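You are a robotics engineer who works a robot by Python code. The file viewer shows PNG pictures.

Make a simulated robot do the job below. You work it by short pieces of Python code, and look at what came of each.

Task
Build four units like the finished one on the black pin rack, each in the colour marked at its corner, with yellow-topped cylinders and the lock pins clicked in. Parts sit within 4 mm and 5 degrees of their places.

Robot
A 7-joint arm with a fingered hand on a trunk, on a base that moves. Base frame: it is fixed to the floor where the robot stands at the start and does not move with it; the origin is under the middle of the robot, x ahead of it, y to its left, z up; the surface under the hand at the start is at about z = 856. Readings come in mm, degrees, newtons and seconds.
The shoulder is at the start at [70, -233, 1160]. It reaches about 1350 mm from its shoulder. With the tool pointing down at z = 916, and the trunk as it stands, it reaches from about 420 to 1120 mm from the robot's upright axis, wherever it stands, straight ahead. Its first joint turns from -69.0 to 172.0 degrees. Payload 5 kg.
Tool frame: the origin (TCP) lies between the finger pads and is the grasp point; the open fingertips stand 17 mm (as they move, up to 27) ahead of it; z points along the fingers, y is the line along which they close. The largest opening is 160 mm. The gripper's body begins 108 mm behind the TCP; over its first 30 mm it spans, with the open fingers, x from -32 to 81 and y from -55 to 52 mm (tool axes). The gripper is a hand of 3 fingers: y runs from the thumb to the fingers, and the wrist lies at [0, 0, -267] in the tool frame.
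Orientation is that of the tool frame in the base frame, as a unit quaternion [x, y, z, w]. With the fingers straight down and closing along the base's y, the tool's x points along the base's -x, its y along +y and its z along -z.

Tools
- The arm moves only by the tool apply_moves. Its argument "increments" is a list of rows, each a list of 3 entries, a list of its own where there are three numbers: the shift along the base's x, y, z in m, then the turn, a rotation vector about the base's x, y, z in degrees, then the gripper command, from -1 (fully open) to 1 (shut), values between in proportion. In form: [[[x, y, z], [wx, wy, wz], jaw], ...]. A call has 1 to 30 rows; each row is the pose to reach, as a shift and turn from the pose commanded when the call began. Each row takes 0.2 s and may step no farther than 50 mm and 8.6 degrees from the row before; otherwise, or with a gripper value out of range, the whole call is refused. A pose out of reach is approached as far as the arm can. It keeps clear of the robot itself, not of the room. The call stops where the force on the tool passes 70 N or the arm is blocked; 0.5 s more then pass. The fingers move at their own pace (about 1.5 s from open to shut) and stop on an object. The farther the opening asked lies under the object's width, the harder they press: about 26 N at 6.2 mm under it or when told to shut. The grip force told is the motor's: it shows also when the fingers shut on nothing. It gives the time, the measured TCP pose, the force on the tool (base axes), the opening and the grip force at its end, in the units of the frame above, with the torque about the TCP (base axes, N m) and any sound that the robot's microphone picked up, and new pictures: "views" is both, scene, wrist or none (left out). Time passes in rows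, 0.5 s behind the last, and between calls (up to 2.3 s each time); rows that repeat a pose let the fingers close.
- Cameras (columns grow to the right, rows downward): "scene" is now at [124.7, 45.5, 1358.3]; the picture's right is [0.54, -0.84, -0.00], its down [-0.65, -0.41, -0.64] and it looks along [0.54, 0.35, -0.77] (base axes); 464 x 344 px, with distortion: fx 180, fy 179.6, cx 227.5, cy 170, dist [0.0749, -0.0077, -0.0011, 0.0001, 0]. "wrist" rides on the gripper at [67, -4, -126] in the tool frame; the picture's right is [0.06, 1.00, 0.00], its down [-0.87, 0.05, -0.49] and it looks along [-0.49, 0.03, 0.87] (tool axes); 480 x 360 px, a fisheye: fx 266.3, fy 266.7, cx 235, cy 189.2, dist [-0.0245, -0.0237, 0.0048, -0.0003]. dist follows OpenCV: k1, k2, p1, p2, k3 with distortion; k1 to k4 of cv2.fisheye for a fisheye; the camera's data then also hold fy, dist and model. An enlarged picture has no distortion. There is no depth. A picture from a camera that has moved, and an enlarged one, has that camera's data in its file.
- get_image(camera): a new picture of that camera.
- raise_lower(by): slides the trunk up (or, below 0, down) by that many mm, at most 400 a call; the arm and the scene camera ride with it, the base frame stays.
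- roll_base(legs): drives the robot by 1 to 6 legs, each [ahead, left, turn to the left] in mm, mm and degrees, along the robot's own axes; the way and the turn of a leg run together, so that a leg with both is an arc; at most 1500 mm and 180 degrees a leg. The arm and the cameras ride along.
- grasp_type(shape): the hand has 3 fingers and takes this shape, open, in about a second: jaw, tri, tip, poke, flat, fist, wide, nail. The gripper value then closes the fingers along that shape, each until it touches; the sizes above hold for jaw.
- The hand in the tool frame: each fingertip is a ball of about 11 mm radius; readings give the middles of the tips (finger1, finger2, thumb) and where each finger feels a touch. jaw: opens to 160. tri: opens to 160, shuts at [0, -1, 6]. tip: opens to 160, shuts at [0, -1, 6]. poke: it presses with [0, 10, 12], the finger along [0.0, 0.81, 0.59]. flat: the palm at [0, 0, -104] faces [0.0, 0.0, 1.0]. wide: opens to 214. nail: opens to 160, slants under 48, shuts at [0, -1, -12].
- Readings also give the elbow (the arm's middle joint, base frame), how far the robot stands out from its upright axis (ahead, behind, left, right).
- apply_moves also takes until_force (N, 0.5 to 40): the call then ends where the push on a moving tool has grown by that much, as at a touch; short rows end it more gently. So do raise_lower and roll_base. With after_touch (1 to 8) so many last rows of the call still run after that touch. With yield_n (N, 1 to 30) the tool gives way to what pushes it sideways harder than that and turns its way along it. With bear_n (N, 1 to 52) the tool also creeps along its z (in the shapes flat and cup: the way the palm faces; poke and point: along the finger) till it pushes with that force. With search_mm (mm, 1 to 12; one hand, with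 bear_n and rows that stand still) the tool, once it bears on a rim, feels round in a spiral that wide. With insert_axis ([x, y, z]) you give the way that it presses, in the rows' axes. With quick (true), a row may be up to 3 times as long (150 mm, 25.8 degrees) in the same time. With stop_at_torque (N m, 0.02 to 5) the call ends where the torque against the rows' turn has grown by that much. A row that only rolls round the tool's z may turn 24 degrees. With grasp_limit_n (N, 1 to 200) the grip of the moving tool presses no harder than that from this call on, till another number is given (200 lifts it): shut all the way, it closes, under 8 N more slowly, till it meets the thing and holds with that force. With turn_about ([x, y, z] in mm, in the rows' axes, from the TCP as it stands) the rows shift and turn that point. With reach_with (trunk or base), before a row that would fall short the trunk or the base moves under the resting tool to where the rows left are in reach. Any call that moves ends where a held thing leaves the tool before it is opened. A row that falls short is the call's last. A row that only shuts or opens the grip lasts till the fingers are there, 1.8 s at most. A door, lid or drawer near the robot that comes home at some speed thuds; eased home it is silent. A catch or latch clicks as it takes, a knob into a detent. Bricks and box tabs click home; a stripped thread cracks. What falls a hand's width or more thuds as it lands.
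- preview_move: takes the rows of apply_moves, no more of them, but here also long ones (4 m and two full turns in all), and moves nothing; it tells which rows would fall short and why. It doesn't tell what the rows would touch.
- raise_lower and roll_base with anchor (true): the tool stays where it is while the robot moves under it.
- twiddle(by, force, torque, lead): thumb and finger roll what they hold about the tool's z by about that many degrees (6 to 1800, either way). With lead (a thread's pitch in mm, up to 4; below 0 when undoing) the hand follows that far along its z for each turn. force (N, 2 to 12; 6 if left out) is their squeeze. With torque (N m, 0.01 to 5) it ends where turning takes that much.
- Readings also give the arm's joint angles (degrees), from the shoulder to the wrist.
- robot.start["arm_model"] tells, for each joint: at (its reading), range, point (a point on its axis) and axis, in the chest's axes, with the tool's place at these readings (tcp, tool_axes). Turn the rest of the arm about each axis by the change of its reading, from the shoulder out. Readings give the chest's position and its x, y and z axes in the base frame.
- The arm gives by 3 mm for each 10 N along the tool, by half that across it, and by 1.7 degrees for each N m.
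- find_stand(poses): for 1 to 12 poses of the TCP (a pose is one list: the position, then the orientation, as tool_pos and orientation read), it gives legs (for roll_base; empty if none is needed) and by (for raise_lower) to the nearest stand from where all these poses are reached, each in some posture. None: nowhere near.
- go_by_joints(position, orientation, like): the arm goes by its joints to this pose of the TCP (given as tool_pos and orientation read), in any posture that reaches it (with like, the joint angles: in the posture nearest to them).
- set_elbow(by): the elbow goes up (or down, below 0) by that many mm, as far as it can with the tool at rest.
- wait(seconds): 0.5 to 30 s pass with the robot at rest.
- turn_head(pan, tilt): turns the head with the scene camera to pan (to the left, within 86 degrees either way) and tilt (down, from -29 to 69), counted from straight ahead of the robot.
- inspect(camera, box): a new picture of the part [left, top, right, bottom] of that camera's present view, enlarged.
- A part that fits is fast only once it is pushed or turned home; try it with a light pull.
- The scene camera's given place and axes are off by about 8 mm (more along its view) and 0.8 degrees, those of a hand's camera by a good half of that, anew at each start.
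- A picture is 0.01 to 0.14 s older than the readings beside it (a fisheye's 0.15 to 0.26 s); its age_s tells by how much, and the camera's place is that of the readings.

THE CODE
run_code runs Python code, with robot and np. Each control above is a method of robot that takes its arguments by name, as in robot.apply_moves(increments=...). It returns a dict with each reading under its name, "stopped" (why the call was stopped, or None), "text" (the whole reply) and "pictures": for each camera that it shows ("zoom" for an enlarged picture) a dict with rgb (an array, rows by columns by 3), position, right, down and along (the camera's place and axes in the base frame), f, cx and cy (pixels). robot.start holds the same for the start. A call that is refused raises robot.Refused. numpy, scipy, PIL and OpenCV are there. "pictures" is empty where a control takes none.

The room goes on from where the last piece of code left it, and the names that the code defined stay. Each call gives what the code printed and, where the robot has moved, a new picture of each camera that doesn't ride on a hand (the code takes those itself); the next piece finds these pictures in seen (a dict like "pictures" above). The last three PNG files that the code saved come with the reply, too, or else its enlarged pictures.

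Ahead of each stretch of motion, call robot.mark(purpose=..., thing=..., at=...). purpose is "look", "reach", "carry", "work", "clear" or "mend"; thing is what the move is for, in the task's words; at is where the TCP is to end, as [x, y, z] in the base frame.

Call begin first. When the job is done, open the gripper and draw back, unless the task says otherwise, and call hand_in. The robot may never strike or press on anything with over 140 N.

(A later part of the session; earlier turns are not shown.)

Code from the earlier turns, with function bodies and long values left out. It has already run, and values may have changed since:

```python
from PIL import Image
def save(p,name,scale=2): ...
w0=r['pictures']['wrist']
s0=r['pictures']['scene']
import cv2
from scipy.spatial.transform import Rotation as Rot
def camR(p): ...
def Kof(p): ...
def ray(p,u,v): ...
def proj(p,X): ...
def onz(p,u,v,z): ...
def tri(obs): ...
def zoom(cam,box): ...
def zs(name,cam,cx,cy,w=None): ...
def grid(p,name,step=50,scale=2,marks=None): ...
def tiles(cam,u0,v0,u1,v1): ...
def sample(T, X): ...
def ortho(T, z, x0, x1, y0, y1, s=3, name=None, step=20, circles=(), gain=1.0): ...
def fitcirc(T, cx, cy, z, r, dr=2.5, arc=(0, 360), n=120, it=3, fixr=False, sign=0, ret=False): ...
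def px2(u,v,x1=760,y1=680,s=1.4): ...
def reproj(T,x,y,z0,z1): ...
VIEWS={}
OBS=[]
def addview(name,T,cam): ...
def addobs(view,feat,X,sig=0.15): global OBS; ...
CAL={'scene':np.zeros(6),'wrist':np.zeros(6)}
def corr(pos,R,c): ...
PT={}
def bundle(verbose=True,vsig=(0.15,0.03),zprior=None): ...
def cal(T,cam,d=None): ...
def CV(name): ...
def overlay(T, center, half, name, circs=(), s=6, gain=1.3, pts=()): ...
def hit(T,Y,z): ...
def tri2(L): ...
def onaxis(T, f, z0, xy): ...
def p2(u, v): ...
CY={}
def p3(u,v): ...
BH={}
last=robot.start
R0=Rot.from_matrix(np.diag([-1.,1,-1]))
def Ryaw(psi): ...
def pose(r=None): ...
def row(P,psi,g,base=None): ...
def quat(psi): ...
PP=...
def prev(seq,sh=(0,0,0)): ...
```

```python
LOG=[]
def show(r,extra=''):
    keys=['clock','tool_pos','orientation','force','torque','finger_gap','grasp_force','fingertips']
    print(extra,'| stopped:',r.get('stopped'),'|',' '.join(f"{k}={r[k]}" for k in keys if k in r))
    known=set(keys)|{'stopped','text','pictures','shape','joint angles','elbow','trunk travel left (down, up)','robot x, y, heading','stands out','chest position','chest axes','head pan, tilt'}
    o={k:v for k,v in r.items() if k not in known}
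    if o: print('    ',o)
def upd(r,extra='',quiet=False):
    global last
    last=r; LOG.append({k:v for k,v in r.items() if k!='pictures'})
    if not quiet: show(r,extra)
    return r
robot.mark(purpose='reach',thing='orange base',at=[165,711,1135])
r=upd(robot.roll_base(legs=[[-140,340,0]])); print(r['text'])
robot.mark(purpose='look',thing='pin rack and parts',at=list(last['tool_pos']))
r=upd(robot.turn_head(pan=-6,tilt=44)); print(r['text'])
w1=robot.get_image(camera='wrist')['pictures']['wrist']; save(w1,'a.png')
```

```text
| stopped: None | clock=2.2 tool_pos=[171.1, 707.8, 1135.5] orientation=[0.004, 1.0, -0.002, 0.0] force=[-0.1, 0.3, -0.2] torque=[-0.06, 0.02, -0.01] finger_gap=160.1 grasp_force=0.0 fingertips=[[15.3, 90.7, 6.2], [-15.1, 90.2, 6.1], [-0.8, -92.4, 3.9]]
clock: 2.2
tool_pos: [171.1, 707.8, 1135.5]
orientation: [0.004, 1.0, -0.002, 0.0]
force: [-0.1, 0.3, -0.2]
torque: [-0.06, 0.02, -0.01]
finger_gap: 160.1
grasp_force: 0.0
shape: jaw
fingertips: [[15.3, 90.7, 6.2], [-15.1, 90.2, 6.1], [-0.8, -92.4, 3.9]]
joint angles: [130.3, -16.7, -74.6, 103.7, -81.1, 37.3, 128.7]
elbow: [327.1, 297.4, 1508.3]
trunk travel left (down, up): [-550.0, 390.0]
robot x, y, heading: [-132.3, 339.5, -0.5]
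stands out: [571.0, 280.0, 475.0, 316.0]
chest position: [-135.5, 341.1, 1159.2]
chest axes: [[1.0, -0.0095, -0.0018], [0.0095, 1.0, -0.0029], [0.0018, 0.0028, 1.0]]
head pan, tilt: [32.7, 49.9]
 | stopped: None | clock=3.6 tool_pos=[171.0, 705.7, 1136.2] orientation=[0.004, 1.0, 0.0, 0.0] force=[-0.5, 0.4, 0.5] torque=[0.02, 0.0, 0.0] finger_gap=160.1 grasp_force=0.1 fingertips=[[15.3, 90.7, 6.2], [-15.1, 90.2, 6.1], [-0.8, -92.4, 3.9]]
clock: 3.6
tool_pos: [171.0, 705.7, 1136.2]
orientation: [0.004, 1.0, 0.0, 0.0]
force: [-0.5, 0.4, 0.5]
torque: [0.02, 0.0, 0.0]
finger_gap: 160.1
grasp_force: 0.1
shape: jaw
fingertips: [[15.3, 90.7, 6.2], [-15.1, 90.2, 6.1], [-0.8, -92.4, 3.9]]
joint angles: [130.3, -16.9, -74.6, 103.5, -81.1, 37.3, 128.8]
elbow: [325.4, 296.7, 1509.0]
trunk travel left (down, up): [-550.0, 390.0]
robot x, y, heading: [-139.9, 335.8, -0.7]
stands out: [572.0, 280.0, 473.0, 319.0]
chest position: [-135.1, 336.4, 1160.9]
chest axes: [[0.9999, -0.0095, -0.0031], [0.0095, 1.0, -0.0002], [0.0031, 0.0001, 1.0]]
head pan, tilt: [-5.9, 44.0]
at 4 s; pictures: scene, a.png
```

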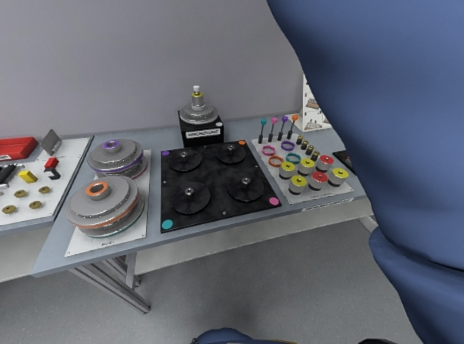

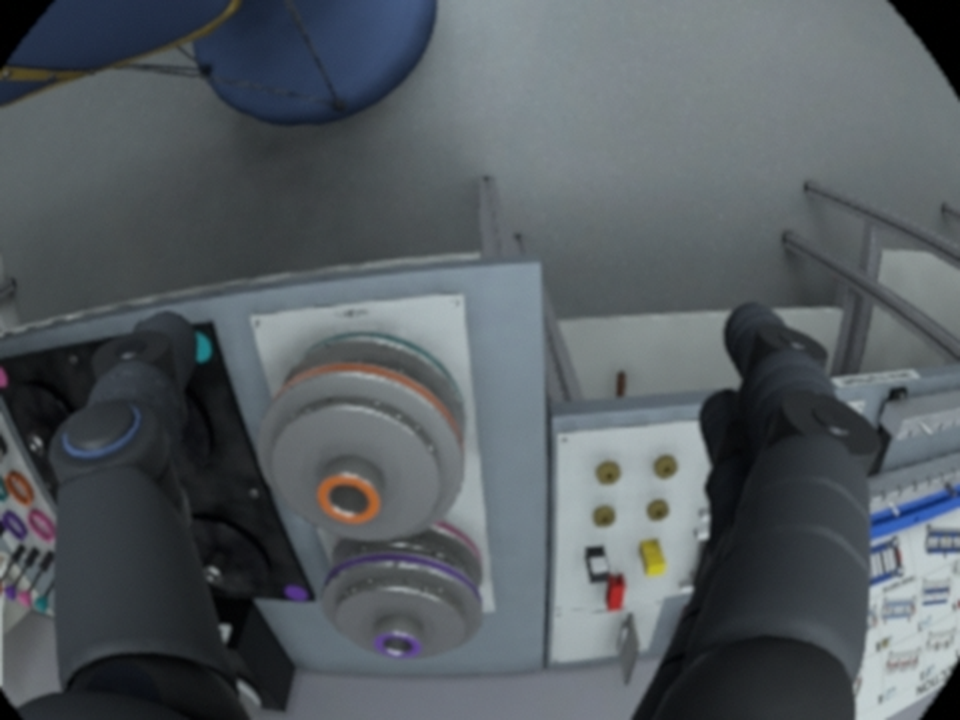

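```python
TS1=tiles('scene',60,82,360,258); addview('S1',TS1,'scene')
TW1=tiles('wrist',0,140,255,345); addview('W1',TW1,'wrist')
ortho(CV('S1'),872,220,760,-150,760,1.3,'a.png',50,gain=1.3,circles=[(*PT[k][:2],15) for k in PT if k[0]=='d'])
ortho(CV('W1'),872,220,760,-150,760,1.3,'b.png',50,gain=1.3,circles=[(*PT[k][:2],15) for k in PT if k[0]=='d'])
```

```text
at 4 s; pictures: a.png, b.png
```

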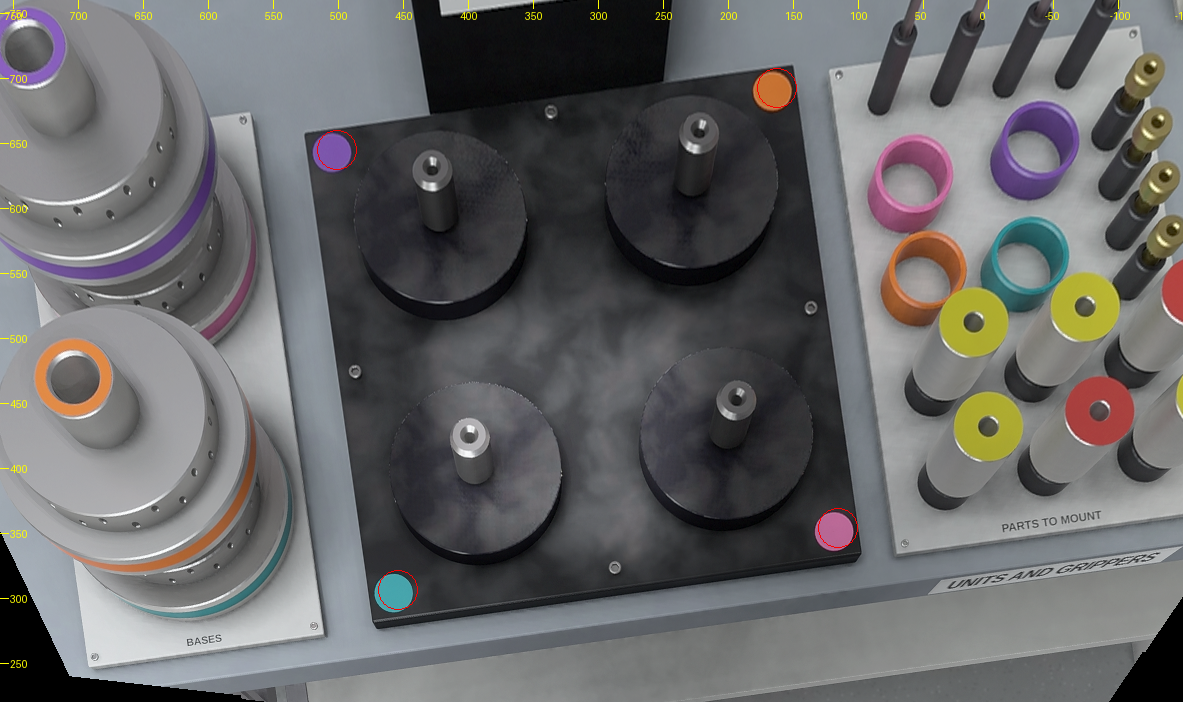

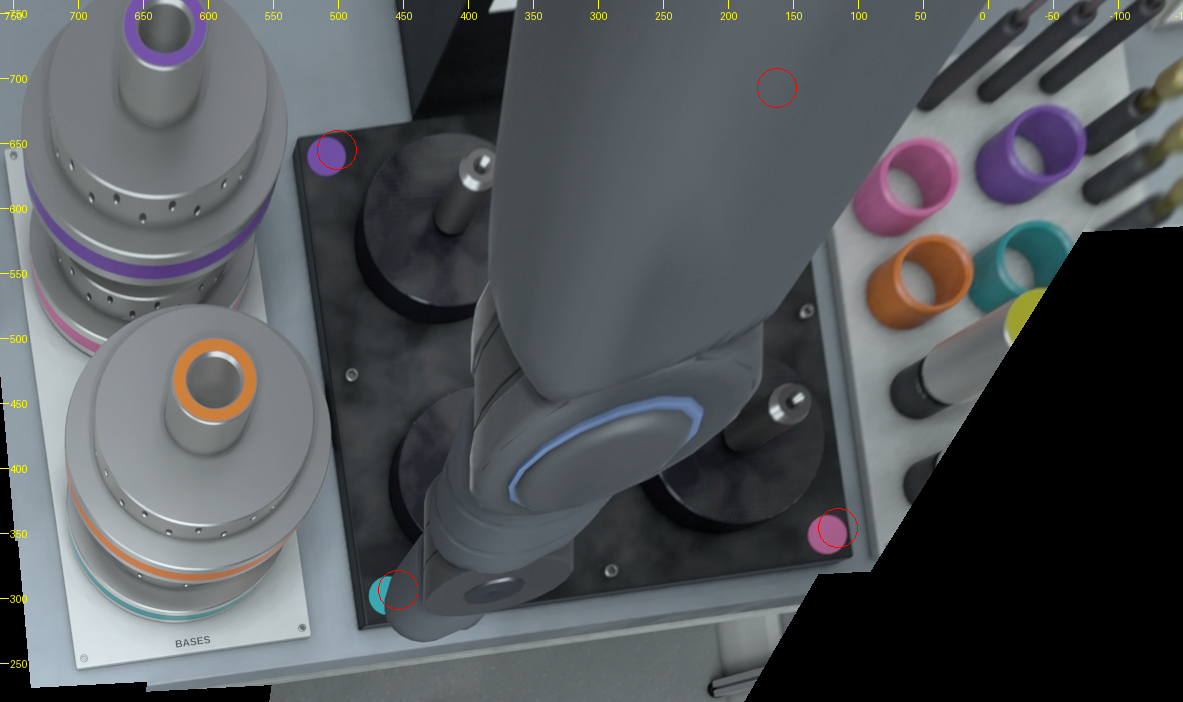

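```python
def coarse(T,x,y,z,radii,search=10,s=4,arc=(0,360)):
    R=max(radii)+search+2
    im=ortho(T,z,x-R,x+R,y-R,y+R,s).astype(np.float32)
    im=cv2.GaussianBlur(im,(0,0),1.0)
    gx=cv2.Sobel(im,cv2.CV_32F,1,0); gy=cv2.Sobel(im,cv2.CV_32F,0,1)
    n=im.shape[0]; c0=(n-1)/2
    best=None
    offs=np.arange(-search*s,search*s+1,1.0)
    a=np.radians(np.linspace(arc[0],arc[1],48,endpoint=False))
    sc=np.zeros((len(offs),len(offs)),np.float32)
    for r in radii:
        for t in a:
            du=-np.sin(t)*r*s; dv=-np.cos(t)*r*s
            G=np.sqrt(np.linalg.norm(gx*(-np.sin(t))+gy*(-np.cos(t)),axis=2))
            U,V=np.meshgrid(c0+offs+du,c0+offs+dv)
            sc+=cv2.remap(G,U.astype(np.float32),V.astype(np.float32),cv2.INTER_LINEAR)
    j,i=np.unravel_index(sc.argmax(),sc.shape)
    return x-offs[j]/s,y-offs[i]/s
RAD={}
for k in ['d_teal','d_pink','d_orange','d_purple']: RAD[k]=[14.8]
for k in ['p_teal','p_pink','p_orange','p_purple']: RAD[k]=[6.5,11.6]
for k in ['sc_far','sc_left','sc_right','sc_near']: RAD[k]=[4.7]
for k in ['c_y1','c_y2','c_y3','c_y4','c_r1','c_r2']: RAD[k]=[7.3,24.1]
for k in ['t_nl','t_fl','b_nr','b_fr']: RAD[k]=[3.0]
for k in ['h_orange','h_purple','h_teal','h_pink']: RAD[k]=[16.15,23.35]
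for k in ['b1','b2','b3','b4']: RAD['bu_'+k]=[5.03]; PT['bu_'+k]=np.array([*BH[k][:2],902.55])
for k in ['y2','y4','r2']: PT['c_'+k]=np.array([*CY[k],917.85])
PT['h_orange']=np.array([372.76,617.21,978.2])
SIG={'d':0.12,'p':0.12,'sc':0.35,'c':0.12,'t':0.5,'b':0.5,'h':0.15,'bu':0.15}
def observe(view,feats,search=3,arc=(0,360),add=True,sig=None):
    global OBS
    T=CV(view); out={}
    for k in feats:
        X=PT[k]; x,y=coarse(T,X[0],X[1],X[2],RAD[k],search,arc=arc) if search else X[:2]
        fs=[fitcirc(T,x,y,X[2],r,dr=1.0,arc=arc) for r in RAD[k]]
        f=fs[0]
        if k[0]=='h': f=(fs[0]+fs[1])/2
        print(view,k,'off',f[:2]-X[:2],'r',[round(float(g[2]),2) for g in fs],'rms',[round(float(g[3]),2) for g in fs],'' if len(fs)<2 else fs[1][:2]-fs[0][:2])
        out[k]=np.array([f[0],f[1],X[2]])
        if add:
            d=camR(T[0])@(out[k]-T[0]['position'])
            OBS=[o for o in OBS if not(o[0]==view and o[1]==k)]
            OBS.append((view,k,d/np.linalg.norm(d),sig or SIG[k.split('_')[0]]))
    return out
observe('S0',['c_y2','c_y4','c_r2','h_orange','bu_b1','bu_b2','bu_b3','bu_b4'],1)
observe('S1',['d_teal','d_pink','d_orange','d_purple','p_teal','p_pink','p_orange','p_purple','sc_far','sc_left','sc_right','sc_near','c_y1','c_y2','c_y3','c_y4','c_r1','c_r2','h_orange','bu_b1','bu_b2','bu_b3','bu_b4','t_nl','t_fl','b_nr','b_fr'],6)
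observe('W1',['d_pink','d_purple','sc_left','sc_near','h_orange'],12)
```

```text
S0 c_y2 off [ 0. -0.] r [7.33, 24.1] rms [0.02, 0.06] [-0.05  0.07]
S0 c_y4 off [0. 0.] r [7.37, 24.1] rms [0.02, 0.02] [-0.05  0.02]
S0 c_r2 off [ 0.53 -0.36] r [7.22, 24.09] rms [0.12, 0.07] [0.   0.17]
S0 h_orange off [0.01 0.86] r [16.17, 23.5] rms [0.1, 0.19] [-0.41 -0.04]
S0 bu_b1 off [ 0.06 -0.04] r [5.04] rms [0.03] 
S0 bu_b2 off [-0.01  0.05] r [5.02] rms [0.07] 
S0 bu_b3 off [ 0.07 -0.04] r [5.02] rms [0.05] 
S0 bu_b4 off [-0.05  0.15] r [5.04] rms [0.01] 
S1 d_teal off [-2.74  3.58] r [14.73] rms [0.01] 
S1 d_pink off [-2.75  3.14] r [14.75] rms [0.01] 
S1 d_orange off [-2.31  3.26] r [14.8] rms [0.02] 
S1 d_purple off [-2.3   3.64] r [14.77] rms [0.08] 
S1 p_teal off [-2.49  3.49] r [6.47, 11.58] rms [0.08, 0.07] [-0.01  0.  ]
S1 p_pink off [-2.53  3.2 ] r [6.47, 11.7] rms [0.09, 0.09] [ 0.01 -0.18]
S1 p_orange off [-2.28  3.22] r [6.44, 11.57] rms [0.1, 0.1] [-0.02 -0.05]
S1 p_purple off [-2.28  3.48] r [6.45, 11.54] rms [0.08, 0.09] [-0.02 -0.02]
S1 sc_far off [-2.38  3.36] r [4.77] rms [0.11] 
S1 sc_left off [-2.51  3.56] r [4.71] rms [0.1] 
S1 sc_right off [-2.56  3.28] r [4.77] rms [0.09] 
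S1 sc_near off [-2.61  3.33] r [4.61] rms [0.1] 
S1 c_y1 off [-2.71  3.11] r [7.3, 24.13] rms [0.05, 0.01] [ 0.03 -0.  ]
S1 c_y2 off [-2.69  3.08] r [7.29, 24.13] rms [0.02, 0.08] [0.07 0.02]
S1 c_y3 off [-2.71  3.1 ] r [7.29, 24.06] rms [0.07, 0.08] [-0.08 -0.02]
S1 c_y4 off [-2.73  2.96] r [7.33, 24.12] rms [0.03, 0.02] [-0.    0.02]
S1 c_r1 off [-2.52  2.92] r [7.28, 24.04] rms [0.1, 0.08] [-0.06  0.05]
S1 c_r2 off [-2.19  2.7 ] r [7.3, 24.03] rms [0.14, 0.08] [0.05 0.11]
S1 h_orange off [-2.07  3.69] r [16.22, 23.46] rms [0.09, 0.11] [-0.37 -0.61]
S1 bu_b1 off [-2.19  2.05] r [5.04] rms [0.09] 
S1 bu_b2 off [-2.31  2.17] r [5.02] rms [0.1] 
S1 bu_b3 off [-2.21  2.07] r [5.0] rms [0.08] 
S1 bu_b4 off [-2.32  2.3 ] r [5.01] rms [0.12] 
S1 t_nl off [-2.1   3.12] r [2.73] rms [0.11] 
S1 t_fl off [-2.21  3.01] r [3.16] rms [0.16] 
S1 b_nr off [-2.58  3.5 ] r [2.91] rms [0.12] 
S1 b_fr off [-1.87  3.78] r [3.1] rms [0.17] 
W1 d_pink off [-5.07  8.27] r [14.93] rms [0.09] 
W1 d_purple off [-5.29  7.75] r [14.83] rms [0.09] 
W1 sc_left off [-5.05  7.8 ] r [4.83] rms [0.09] 
W1 sc_near off [-4.93  8.11] r [4.92] rms [0.09] 
W1 h_orange off [-4.17  6.48] r [16.34, 23.07] rms [0.11, 0.01] [-0.06  0.06]
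at 4 s; pictures: none, as the robot has not moved
```

```python
GROUPS=[(['d_teal','d_pink','d_orange','d_purple'],0.05),(['p_teal','p_pink','p_orange','p_purple'],0.05),(['sc_far','sc_left','sc_right','sc_near'],0.1),(['c_y1','c_r1','c_y3','c_y2','c_y4','c_r2'],0.1),(['t_nl','t_fl','b_nr','b_fr'],0.3),(['bu_b1','bu_b2','bu_b3','bu_b4'],0.1)]
bundle(vsig=(0.3,0.04))
```

```text
cost 12.694837895964296 n 78
scene [ 3.1  -0.16  4.8   0.   -0.88  0.61] [1.12 2.23 2.57 0.04 0.08 0.08]
wrist [ 6.26 -2.93 -3.29 -0.2   0.3   0.23] [1.03 1.64 2.91 0.04 0.06 0.09]
b_fr [685.52 584.22 856.62] [1.32 1.12 3.29] [0.11, 0.06, 0.12]
b_nr [283.12 526.97 856.72] [1.   1.05 3.29] [0.58, 0.41, 0.07]
bu_b1 [ 555.42 -119.89  895.48] [1.21 1.18 3.26] [0.01, 0.01]
bu_b2 [ 595.1  -114.21  895.48] [1.23 1.19 3.26] [0.02, 0.02]
bu_b3 [ 634.8  -108.5   895.48] [1.25 1.2  3.26] [0.02, 0.02]
bu_b4 [ 674.47 -102.81  895.47] [1.27 1.22 3.26] [0.02, 0.02]
c_r1 [409.35 -54.61 909.58] [1.07 1.07 3.24] [0.36, 0.14, 0.04]
c_r2 [ 495.08 -123.5   909.57] [1.13 1.16 3.24] [0.02, 0.03]
c_y1 [398.07  24.77 909.58] [1.   0.99 3.24] [0.05, 0.04, 0.01]
c_y2 [472.46  35.39 909.58] [0.97 0.98 3.23] [0.03, 0.03]
c_y3 [483.8  -44.   909.57] [1.05 1.07 3.24] [0.04, 0.08, 0.02]
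c_y4 [ 420.74 -134.05  909.58] [1.15 1.16 3.24] [0.01, 0.01]
d_orange [701.66 164.73 862.59] [0.95 1.   3.24] [0.02, 0.07, 0.05]
d_pink [355.18 115.25 862.58] [0.94 0.92 3.24] [0.02, 0.05, 0.04, 0.0]
d_purple [652.17 511.2  862.58] [0.97 0.93 3.24] [0.03, 0.05, 0.02, 0.03]
d_teal [305.71 461.73 862.58] [0.9  0.91 3.24] [0.05, 0.03, 0.03]
h_orange [372.45 628.45 972.58] [0.98 0.95 3.21] [0.06, 0.09, 0.06]
p_orange [613.66 230.71 906.51] [0.87 0.91 3.23] [0.02, 0.06, 0.03]
p_pink [421.19 203.23 906.51] [0.85 0.87 3.23] [0.02, 0.07, 0.02]
p_purple [586.17 423.21 906.51] [0.87 0.88 3.23] [0.04, 0.09, 0.0]
p_teal [393.67 395.69 906.51] [0.84 0.85 3.23] [0.01, 0.11, 0.03]
sc_far [682.03 338.76 864.8 ] [0.99 0.95 3.24] [0.06, 0.07, 0.04]
sc_left [478.07 491.89 864.8 ] [0.91 0.89 3.24] [0.02, 0.06, 0.01, 0.07]
sc_near [324.91 287.77 864.81] [0.89 0.88 3.24] [0.1, 0.1, 0.07, 0.06]
sc_right [529.14 134.71 864.8 ] [0.94 0.94 3.24] [0.05, 0.03, 0.06]
t_fl [723.15 109.65 856.62] [1.27 1.11 3.29] [0.07, 0.13, 0.1]
t_nl [350.02  56.43 856.57] [1.05 1.04 3.29] [0.44, 0.36, 0.34]
S0 [ 0.05  0.08 -0.01  0.   -0.   -0.  ]
W0 [ 0.1  -0.06  0.02 -0.02  0.   -0.02]
S1 [-0.04 -0.09  0.02 -0.    0.    0.  ]
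W1 [-0.04  0.02 -0.03  0.02  0.    0.02]
at 4 s; pictures: none, as the robot has not moved
```

```python
def tipsworld(r=None):
    r=r or last; p,R=pose(r); return p+R.apply(np.array(r['fingertips'],float))
def ballcheck(T,X,name,rad=11,half=30,s=10):
    im,_=overlay(T,X,half,None,s=s,gain=1.8)
    c=int(half*s); 
    for t in np.radians(np.arange(0,360,10)): cv2.circle(im,(int(c+rad*s*np.cos(t)),int(c+rad*s*np.sin(t))),1,(255,0,0),-1)
    return im
Tz=[zoom('wrist',[335,130,415,210]),zoom('wrist',[40,130,120,210]),zoom('wrist',[330,180,410,260])]
tw=tipsworld()
ims=[np.hstack([ballcheck(T,X,None,half=22,s=8) for X in tw]) for T in (cal(Tz,'wrist'),Tz)]
Image.fromarray(np.vstack(ims)).save('a.png')
```

```text
at 4 s; pictures: a.png
```

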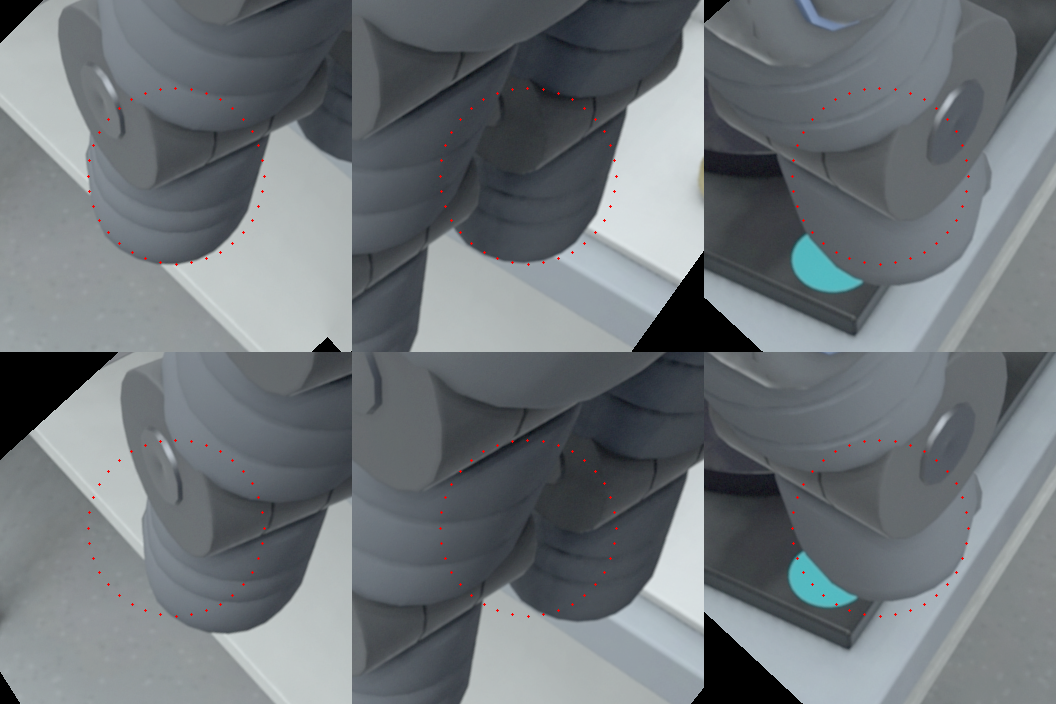

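```python
from scipy.spatial.transform import Slerp
GRIP=[-1.0]
def g_of(w): return float(np.clip(1-w/80.,-1,1))
def yawof(R=None):
    R=R or pose()[1]; y=R.apply([0,1,0]); return float(np.degrees(np.arctan2(-y[0],y[1])))
def mkpath(wps,rad=40):
    P=[np.array(w,float) for w in wps]; pts=[P[0]]
    rads=rad if hasattr(rad,'__len__') else [rad]*(len(P)-2)
    for i in range(1,len(P)-1):
        a,b,c=P[i-1],P[i],P[i+1]; la,lc=np.linalg.norm(b-a),np.linalg.norm(c-b)
        ra=min(rads[i-1],la*(0.5 if i>1 else 1.0)); rc=min(rads[i-1],lc*(0.5 if i<len(P)-2 else 1.0))
        s=b+(a-b)*ra/max(la,1e-9); e=b+(c-b)*rc/max(lc,1e-9)
        for t in np.linspace(0,1,16): pts.append((1-t)**2*s+2*t*(1-t)*b+t*t*e)
    pts.append(P[-1]); pts=np.array(pts)
    L=np.r_[0,np.cumsum(np.linalg.norm(np.diff(pts,axis=0),axis=1))]
    return pts,L
def plan(wps,R1=None,g=None,vmax=44,acc=11,rad=40,turn=(0.1,0.9),gspan=(0,0.6),nmin=2,base=None):
    p0,Ra=base or pose()
    Rb=Ra if R1 is None else (Ryaw(R1) if np.isscalar(R1) else R1)
    pts,L=mkpath([p0]+list(wps),rad); S=L[-1]
    ang=np.degrees((Rb*Ra.inv()).magnitude()); rv=(Rb*Ra.inv()).as_rotvec(degrees=True)
    T=(S/vmax+vmax/acc) if S>vmax**2/acc else 2*np.sqrt(S/acc)
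    n=max(int(np.ceil(T)),nmin)
    g0=GRIP[0]; g1=g0 if g is None else g
    sm=lambda t:(lambda u:u*u*(3-2*u))(np.clip(t,0,1))
    while True:
        t=np.arange(1,n+1)/n
        ta=min(0.5,(vmax/acc)/max(T,1e-6))
        u=np.where(t<ta,t*t/(2*ta*(1-ta)),np.where(t>1-ta,1-(1-t)**2/(2*ta*(1-ta)),(t-ta/2)/(1-ta)))
        Q=np.stack([np.interp(u*S,L,pts[:,i]) for i in range(3)],1)
        lin=np.clip((u-turn[0])/(turn[1]-turn[0]),0,1); w=0.5*sm(lin)+0.5*lin
        if np.abs(np.diff(np.r_[0,w])).max()*ang<=8.3 or n>60: break
        n+=1
    gg=g0+(g1-g0)*np.clip((u-gspan[0])/(gspan[1]-gspan[0]),0,1)
    return [[list(map(float,(Q[i]-p0)/1000)),list(map(float,rv*w[i])),float(gg[i])] for i in range(n)]
def run(rows,label='',quiet=False,**kw):
    kw.setdefault('views','none')
    r=robot.apply_moves(increments=rows,**kw); GRIP[0]=rows[-1][2]
    return upd(r,label,quiet)
def go(wps,R1=None,g=None,label='',kw=None,**k):
    rows=plan(wps,R1,g,**k)
    assert len(rows)<=30,len(rows)
    return run(rows,f'{label} ({len(rows)} rows)',**(kw or {}))
PT['h_purple']=np.array([573,657,972.6])
o1=observe('S1',['h_purple'],8); o2=observe('W1',['h_purple'],8)
H=PT['h_orange']
robot.mark(purpose='reach',thing='orange base',at=[float(H[0]),float(H[1]),969.0])
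go([[H[0]-20,H[1]+8,1090],[H[0],H[1]+1.5,1025]],0,g_of(78),rad=60)
print(last['text'])
w=robot.get_image(camera='wrist')['pictures']['wrist']; save(w,'a.png')
```

```text
S1 h_purple off [2.83 0.5 ] r [16.39, 23.52] rms [0.11, 0.08] [-0.28 -0.16]
W1 h_purple off [2.88 0.59] r [16.52, 23.5] rms [0.09, 0.09] [-0.18  0.09]
 (10 rows) | stopped: None | clock=6.8 tool_pos=[372.1, 631.4, 1026.0] orientation=[0.0, 1.0, 0.0, -0.001] force=[0.3, -0.3, 1.4] torque=[0.0, -0.03, -0.03] finger_gap=76.9 grasp_force=0.0 fingertips=[[15.1, 49.0, 6.1], [-15.7, 49.4, 6.3], [0.0, -50.3, 4.8]]
     {"joints allow a turn about the tool's z of": [60.0, -190.0]}
clock: 6.8
tool_pos: [372.1, 631.4, 1026.0]
orientation: [0.0, 1.0, 0.0, -0.001]
force: [0.3, -0.3, 1.4]
torque: [0.0, -0.03, -0.03]
finger_gap: 76.9
grasp_force: 0.0
shape: jaw
fingertips: [[15.1, 49.0, 6.1], [-15.7, 49.4, 6.3], [0.0, -50.3, 4.8]]
joint angles: [128.3, -7.0, -98.9, 104.2, -66.0, 33.2, 114.8]
elbow: [368.8, 203.8, 1497.9]
joints allow a turn about the tool's z of: [60.0, -190.0]
trunk travel left (down, up): [-550.0, 390.0]
robot x, y, heading: [-139.9, 335.8, -0.7]
stands out: [606.0, 280.0, 385.0, 311.0]
chest position: [-133.4, 336.5, 1160.3]
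chest axes: [[0.9999, -0.0095, -0.0039], [0.0095, 1.0, 0.0004], [0.0039, -0.0004, 1.0]]
head pan, tilt: [-5.9, 44.0]
at 7 s; pictures: scene, a.png
```

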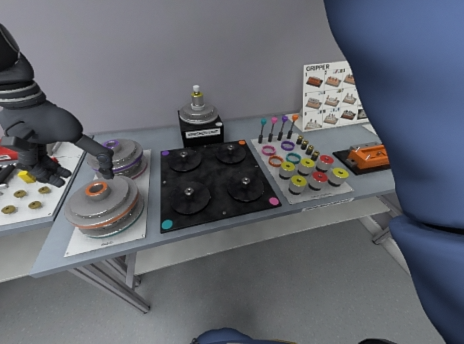

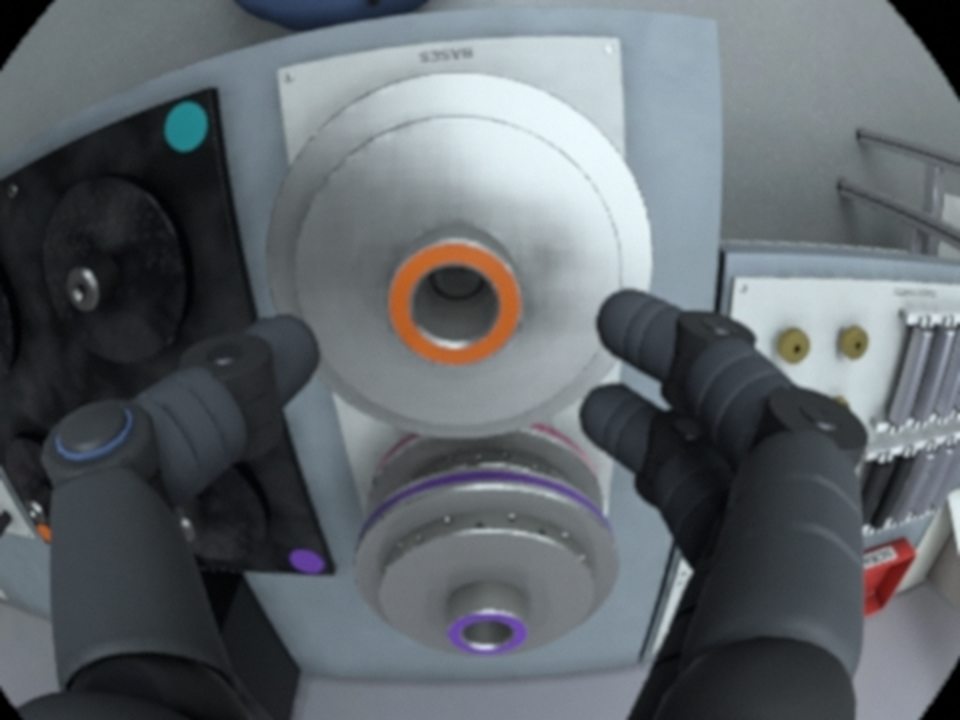

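```python
def wview(name,feats,search=3,arcs={},w=80,**k):
    # enlarged wrist pictures around the predicted features
    p=robot.get_image(camera='wrist')['pictures']['wrist']; pc=cal([p],'wrist')[0]
    T=[];boxes=[]
    for f in feats:
        X=PT[f]; t=np.radians(np.arange(0,360,30)); r=max(RAD[f])+search+3
        uv=proj(pc,X+np.stack([r*np.cos(t),r*np.sin(t),0*t],1))
        lo,hi=uv.min(0),uv.max(0)
        if any(b[0]<=lo[0] and b[1]<=lo[1] and b[2]>=hi[0] and b[3]>=hi[1] for b in boxes): continue
        c=(lo+hi)/2; s=max(w,(hi-lo).max()+4)
        u0=np.clip(c[0]-s/2,0,480-s); v0=np.clip(c[1]-s/2,0,360-s)
        b=[round(u0),round(v0),round(u0+s),round(v0+s)]; boxes.append(b); T.append(zoom('wrist',b))
    addview(name,T,'wrist'); VIEWS[name]['full']=p; VIEWS[name]['tool']=pose()
    out={}
    for f in feats: out.update(observe(name,[f],search,arc=arcs.get(f,(0,360)),**k))
    return out
o=wview('W2',['h_orange','h_purple','d_teal','d_purple','p_teal','b_nr','sc_near'])
bundle(vsig=(0.3,0.04))
Th=[zoom('scene',[0,90,130,190])]
```

```text
W2 h_orange off [0.92 0.79] r [16.25, 23.76] rms [0.15, 0.01] [-0.56 -0.58]
W2 h_purple off [3.44 1.32] r [15.12, 24.45] rms [0.06, 0.18] [0.79 0.46]
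W2 d_teal off [-0.14 -0.7 ] r [15.21] rms [0.01] 
W2 d_purple off [ 2.05 -0.79] r [15.21] rms [0.01] 
W2 p_teal off [ 0.41 -1.47] r [6.68, 11.94] rms [0.09, 0.08] [0.05 0.03]
W2 b_nr off [-0.33 -1.2 ] r [2.58] rms [0.12] 
W2 sc_near off [-0.13 -1.77] r [5.07] rms [0.1] 
cost 31.54648061513862 n 87
scene [ 3.89 -0.86  5.54 -0.   -0.8   0.7 ] [1.06 2.21 2.54 0.04 0.07 0.07]
wrist [ 5.31 -2.99 -3.04 -0.2   0.22  0.32] [0.98 1.64 2.9  0.04 0.06 0.08]
b_fr [684.47 584.13 857.77] [1.23 1.09 3.26] [0.2, 0.1, 0.07]
b_nr [283.   525.92 857.96] [0.96 0.96 3.25] [0.62, 0.29, 0.16, 0.35]
bu_b1 [ 556.23 -118.79  896.34] [1.16 1.1  3.24] [0.01, 0.02]
bu_b2 [ 595.82 -113.04  896.34] [1.19 1.11 3.24] [0.01, 0.01]
bu_b3 [ 635.44 -107.26  896.34] [1.21 1.11 3.24] [0.01, 0.01]
bu_b4 [ 675.03 -101.5   896.34] [1.24 1.12 3.24] [0.01, 0.02]
c_r1 [410.31 -53.94 910.41] [1.   1.04 3.22] [0.36, 0.15, 0.05]
c_r2 [ 496.01 -122.52  910.4 ] [1.07 1.1  3.22] [0.01, 0.02]
c_y1 [398.89  25.26 910.4 ] [0.95 0.97 3.22] [0.06, 0.02, 0.01]
c_y2 [473.12  36.01 910.41] [0.93 0.95 3.22] [0.03, 0.03]
c_y3 [484.6 -43.2 910.4] [1.   1.03 3.22] [0.04, 0.07, 0.02]
c_y4 [ 421.84 -133.19  910.41] [1.07 1.11 3.22] [0.02, 0.02]
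d_orange [701.68 165.57 863.48] [0.94 0.95 3.22] [0.03, 0.07, 0.05]
d_pink [355.92 115.46 863.47] [0.89 0.91 3.22] [0.04, 0.04, 0.04, 0.02]
d_purple [651.59 511.32 863.48] [0.93 0.92 3.22] [0.04, 0.06, 0.04, 0.11, 0.2]
d_teal [305.81 461.19 863.47] [0.88 0.88 3.22] [0.09, 0.06, 0.03, 0.06]
h_orange [372.47 628.16 972.92] [0.96 0.92 3.2 ] [0.21, 0.19, 0.11, 0.35]
h_purple [575.47 657.57 972.8 ] [1.04 0.96 3.21] [0.16, 0.18, 0.49]
p_orange [613.62 231.24 907.38] [0.87 0.89 3.21] [0.01, 0.06, 0.03]
p_pink [421.58 203.41 907.37] [0.84 0.86 3.21] [0.02, 0.09, 0.01]
p_purple [585.78 423.3  907.38] [0.86 0.87 3.21] [0.07, 0.09, 0.02]
p_teal [393.71 395.42 907.38] [0.83 0.84 3.21] [0.04, 0.15, 0.06, 0.03]
sc_far [681.82 339.25 865.6 ] [0.97 0.93 3.22] [0.04, 0.07, 0.04]
sc_left [477.89 491.73 865.59] [0.89 0.88 3.22] [0.02, 0.03, 0.03, 0.12]
sc_near [325.35 287.61 865.61] [0.86 0.87 3.22] [0.15, 0.17, 0.1, 0.13, 0.12]
sc_right [529.57 135.23 865.6 ] [0.92 0.92 3.22] [0.04, 0.05, 0.05]
t_fl [722.97 110.7  857.76] [1.24 1.05 3.26] [0.15, 0.2, 0.06]
t_nl [350.79  56.84 857.71] [1.   1.02 3.25] [0.51, 0.47, 0.29]
S0 [ 0.04  0.05 -0.02  0.   -0.01  0.  ]
W0 [ 0.31  0.22 -0.17  0.    0.   -0.01]
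S1 [-0.03 -0.06  0.03 -0.    0.01  0.  ]
W1 [ 0.14  0.08 -0.15  0.02  0.07  0.03]
W2 [-0.45 -0.39  0.33 -0.03 -0.07 -0.02]
at 7 s; pictures: 192_zoom.png, 193_zoom.png, 194_zoom.png
```

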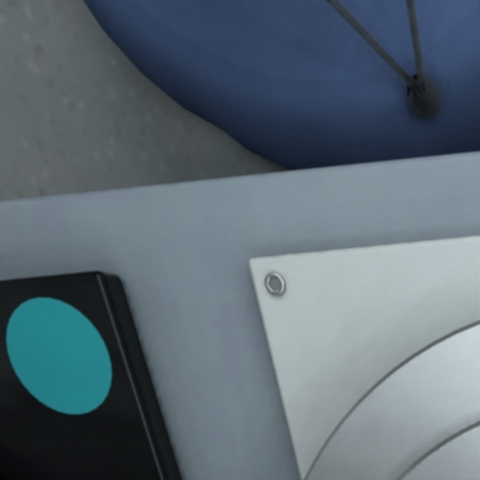

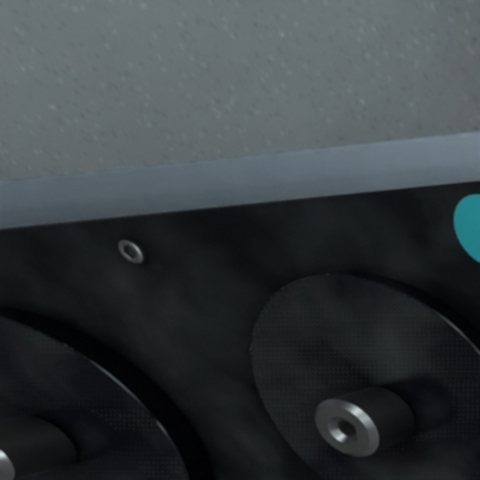

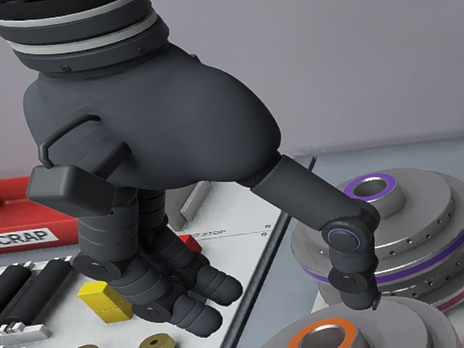

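```python
def tcp_for(X,psi,off):
    # TCP xy such that point X lies at tool xy 'off'
    o=Ryaw(psi).apply([off[0],off[1],0]); return np.array([X[0]-o[0],X[1]-o[1]])
def still(g,n=1): return [[[0,0,0],[0,0,0],float(g)] for _ in range(n)]
H=PT['h_orange']; xy=tcp_for(H,0,(0,1.65))
go([[*xy,1000],[*xy,970]],0,g_of(66),rad=20,acc=8)
r=run(still(1.0),'shut'); print(r['text'])
w=robot.get_image(camera='wrist')['pictures']['wrist']; save(w,'a.png')
```

```text
(6 rows) | stopped: None | clock=8.3 tool_pos=[371.4, 624.8, 968.4] orientation=[-0.001, 1.0, 0.0, -0.001] force=[0.8, -0.7, -0.3] torque=[0.0, -0.03, 0.01] finger_gap=65.4 grasp_force=0.0 fingertips=[[15.5, 42.3, 7.1], [-15.3, 43.3, 6.4], [-0.2, -44.6, 4.6]]
     {"joints allow a turn about the tool's z of": [60.0, -170.0]}
shut | stopped: None | clock=10.2 tool_pos=[371.4, 625.1, 968.0] orientation=[0.0, 1.0, 0.0, -0.001] force=[-1.3, 1.4, 0.1] torque=[0.06, -0.01, -0.02] finger_gap=39.9 grasp_force=25.5 fingertips=[[14.9, 30.0, 5.9], [-15.3, 31.7, 6.4], [0.6, -29.4, 4.4]]
     {'mean force': [-0.08, 0.9, 0.29], 'touch': [[10.2, 23.6, 6.2], [-11.7, 25.9, 6.1], [-1.0, -21.9, 4.2]], "joints allow a turn about the tool's z of": [60.0, -170.0]}
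clock: 10.2
tool_pos: [371.4, 625.1, 968.0]
orientation: [0.0, 1.0, 0.0, -0.001]
force: [-1.3, 1.4, 0.1]
mean force: [-0.08, 0.9, 0.29]
torque: [0.06, -0.01, -0.02]
finger_gap: 39.9
grasp_force: 25.5
shape: jaw
fingertips: [[14.9, 30.0, 5.9], [-15.3, 31.7, 6.4], [0.6, -29.4, 4.4]]
touch: [[10.2, 23.6, 6.2], [-11.7, 25.9, 6.1], [-1.0, -21.9, 4.2]]
joint angles: [124.6, -7.7, -101.3, 106.3, -64.2, 28.1, 116.5]
elbow: [386.6, 210.5, 1465.7]
joints allow a turn about the tool's z of: [60.0, -170.0]
trunk travel left (down, up): [-550.0, 390.0]
robot x, y, heading: [-139.9, 335.8, -0.7]
stands out: [628.0, 280.0, 372.0, 311.0]
chest position: [-133.2, 336.7, 1160.5]
chest axes: [[0.9999, -0.0095, -0.004], [0.0095, 1.0, 0.0002], [0.004, -0.0003, 1.0]]
head pan, tilt: [-5.9, 44.0]
at 10 s; pictures: scene, a.png
```

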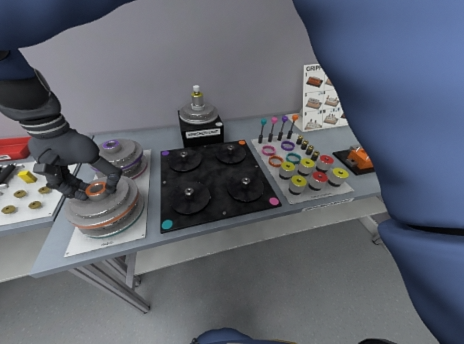

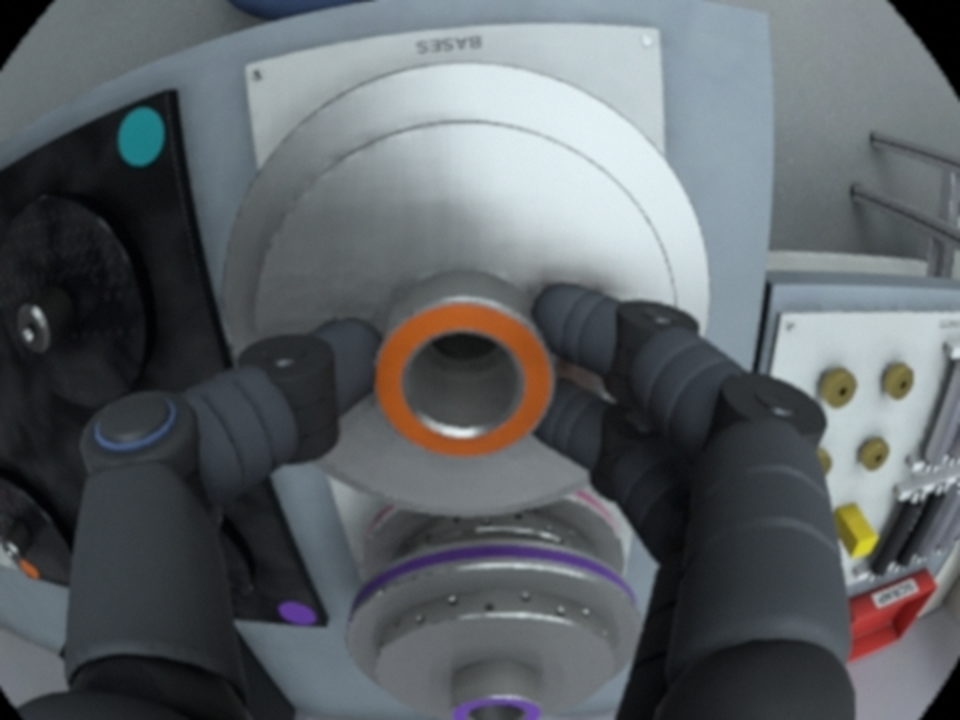

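```python
r=robot.get_image(camera='wrist'); print([k for k in r], r['text'])
o=wview('W3',['h_orange','d_teal','d_purple','p_teal','b_nr'])
# nominal mount from the start
p_s,R_s=pose(robot.start); MOUNT_p=R_s.inv().apply(w0['position']-p_s); MOUNT_R=camR(w0)@R_s.as_matrix()
print(MOUNT_p)
def toolof(p):
    Rm=camR(p).T@MOUNT_R; R=Rot.from_matrix(Rm); return p['position']-R.apply(MOUNT_p),R
for n in ('W1','W2','W3'):
    p,R=toolof(VIEWS[n]['T'][0]); print(n,p,(R*R0.inv()).as_rotvec(degrees=True))
robot.mark(purpose='carry',thing='orange base',at=[613.6,229.0,927.0])
p,_=pose()
go([[p[0],p[1],p[2]+25]],acc=6)
r=last; print(r['text'])
w=robot.get_image(camera='wrist')['pictures']['wrist']; save(w,'a.png')
```

```text
['stopped', 'text', 'taken', 'pictures'] taken
W3 h_orange off [-1.66 -0.38] r [16.61, 23.25] rms [0.03, 0.01] [ 0.06 -0.03]
W3 d_teal off [-0.96  1.35] r [14.96] rms [0.01] 
W3 d_purple off [-4.03  0.86] r [14.96] rms [0.03] 
W3 p_teal off [-1.79  2.63] r [6.57, 11.63] rms [0.08, 0.02] [-0.06  0.01]
W3 b_nr off [-0.74  0.43] r [2.52] rms [0.07] 
[  66.15   -5.25 -126.38]
W1 [ 170.82  706.24 1135.18] [ 0.15  0.22 -0.55]
W2 [ 371.78  630.89 1025.59] [ 0.08  0.12 -0.03]
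W3 [370.34 626.29 967.37] [ 0.22  0.23 -0.04]
 (5 rows) | stopped: None | clock=11.5 tool_pos=[371.2, 625.4, 994.8] orientation=[0.0, 1.0, -0.001, -0.001] force=[-0.1, -0.2, -18.1] torque=[-0.05, 0.08, -0.02] finger_gap=39.0 grasp_force=26.1 fingertips=[[14.9, 30.0, 5.9], [-15.6, 32.1, 7.3], [0.3, -31.3, 5.5]]
     {'touch': [[11.0, 23.9, 5.4], [-12.3, 26.4, 7.0], [-1.0, -22.1, 4.5]], "joints allow a turn about the tool's z of": [60.0, -180.0]}
clock: 11.5
tool_pos: [371.2, 625.4, 994.8]
orientation: [0.0, 1.0, -0.001, -0.001]
force: [-0.1, -0.2, -18.1]
torque: [-0.05, 0.08, -0.02]
finger_gap: 39.0
grasp_force: 26.1
shape: jaw
fingertips: [[14.9, 30.0, 5.9], [-15.6, 32.1, 7.3], [0.3, -31.3, 5.5]]
touch: [[11.0, 23.9, 5.4], [-12.3, 26.4, 7.0], [-1.0, -22.1, 4.5]]
joint angles: [126.5, -7.1, -100.3, 105.9, -64.8, 30.5, 116.0]
elbow: [381.8, 208.7, 1481.3]
joints allow a turn about the tool's z of: [60.0, -180.0]
trunk travel left (down, up): [-550.0, 390.0]
robot x, y, heading: [-139.9, 335.8, -0.7]
stands out: [618.0, 280.0, 371.0, 310.0]
chest position: [-132.9, 337.4, 1157.9]
chest axes: [[0.9999, -0.0095, -0.0048], [0.0095, 1.0, 0.0], [0.0048, 0.0, 1.0]]
head pan, tilt: [-5.9, 44.0]
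at 12 s; pictures: scene, a.png
```

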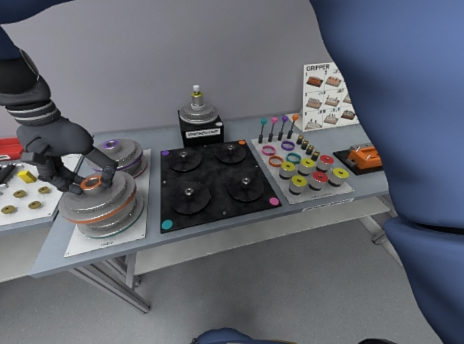

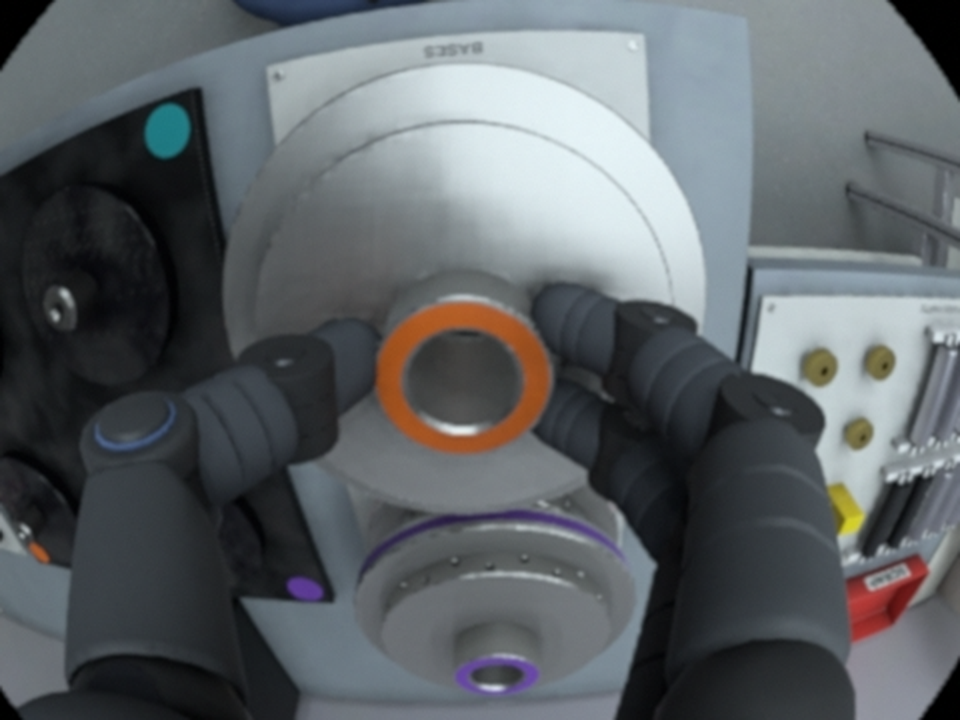

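```python
bundle(verbose=False,vsig=(0.7,0.1)); print(CAL)
for k in ['p_orange','p_purple','p_teal','p_pink','h_orange','h_purple','d_teal']: print(k,PT[k])
def truetool(n):
    v=VIEWS[n]; pos,R=corr(v['pos'],v['R'],CAL['wrist']+v.get('d',0))
    # undo the mount correction
    Rn=Rot.from_rotvec(np.radians(CAL['wrist'][3:])).as_matrix().T@R; pn=pos-Rn.T@CAL['wrist'][:3]
    return toolof(dict(position=pn,right=Rn[0],down=Rn[1],along=Rn[2]))
for n in ('W0','W1','W2','W3'):
    p,R=truetool(n); print(n,p,(R*R0.inv()).as_rotvec(degrees=True),VIEWS[n]['d'])
p,R=truetool('W3'); off=R.inv().apply(PT['h_orange']-p); print('hub in tool',off)
xy=tcp_for(PT['p_orange'],0,off)
CMD=[np.array([371.3,625.3,993.8]),Ryaw(0)]
def goc(wps,R1=None,g=None,label='',kw=None,**k):
    rows=plan(wps,R1,g,base=tuple(CMD),**k); assert len(rows)<=30,len(rows)
    r=run(rows,f'{label} ({len(rows)} rows)',**(kw or {}))
    if r['stopped'] is None:
        CMD[0]=CMD[0]+np.array(rows[-1][0])*1000; CMD[1]=Rot.from_rotvec(rows[-1][1],degrees=True)*CMD[1]
    else:
        CMD[0]=pose(r)[0]; print(r['text'])
    print('   cmd',CMD[0],'meas-cmd',pose(r)[0]-CMD[0],(pose(r)[1]*CMD[1].inv()).as_rotvec(degrees=True))
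    return r
goc([[400,500,998],[xy[0]-25,xy[1]+15,990],[*xy,973]],rad=[100,40],vmax=36,acc=8)
w=robot.get_image(camera='wrist')['pictures']['wrist']; save(w,'a.png')
```

```text
{'scene': array([ 4.19, -0.54,  5.45,  0.  , -0.83,  0.65]), 'wrist': array([ 4.91, -2.49, -2.9 , -0.19,  0.23,  0.28])}
p_orange [614.18 230.34 906.66]
p_purple [586.48 422.67 906.66]
p_teal [394.15 394.93 906.65]
p_pink [421.88 202.64 906.66]
h_orange [372.91 627.67 972.49]
h_purple [576.12 657.02 972.35]
d_teal [306.14 460.8  862.81]
W0 [ 305.23  371.38 1134.95] [ 0.09  0.15 -0.03] [ 0.48 -0.05 -0.03 -0.04  0.04 -0.01]
W1 [ 170.62  706.4  1135.03] [ 0.07  0.21 -0.56] [ 0.35 -0.25  0.04  0.    0.07  0.03]
W2 [ 371.38  630.29 1024.7 ] [0.26 0.17 0.01] [-1.02 -0.74  0.55 -0.03 -0.18 -0.05]
W3 [370.91 626.5  968.49] [ 0.15  0.19 -0.02] [ 0.31  0.94 -0.69  0.04  0.06  0.06]
hub in tool [-1.99  1.18 -4.01]
 (18 rows) | stopped: None | clock=16.0 tool_pos=[613.0, 229.3, 973.0] orientation=[0.0, 1.0, -0.001, -0.002] force=[-0.3, 0.6, -17.6] torque=[-0.03, 0.04, 0.0] finger_gap=38.6 grasp_force=25.9 fingertips=[[14.5, 29.8, 5.7], [-15.6, 32.1, 7.3], [0.2, -29.9, 5.0]]
     {'touch': [[9.8, 23.8, 6.2], [-11.7, 26.4, 6.9], [-1.0, -22.0, 5.2]], "joints allow a turn about the tool's z of": [100.0, -250.0]}
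   cmd [612.2  229.16 973.  ] meas-cmd [0.8  0.14 0.  ] [-0.11  0.23  0.  ]
at 16 s; pictures: scene, a.png
```

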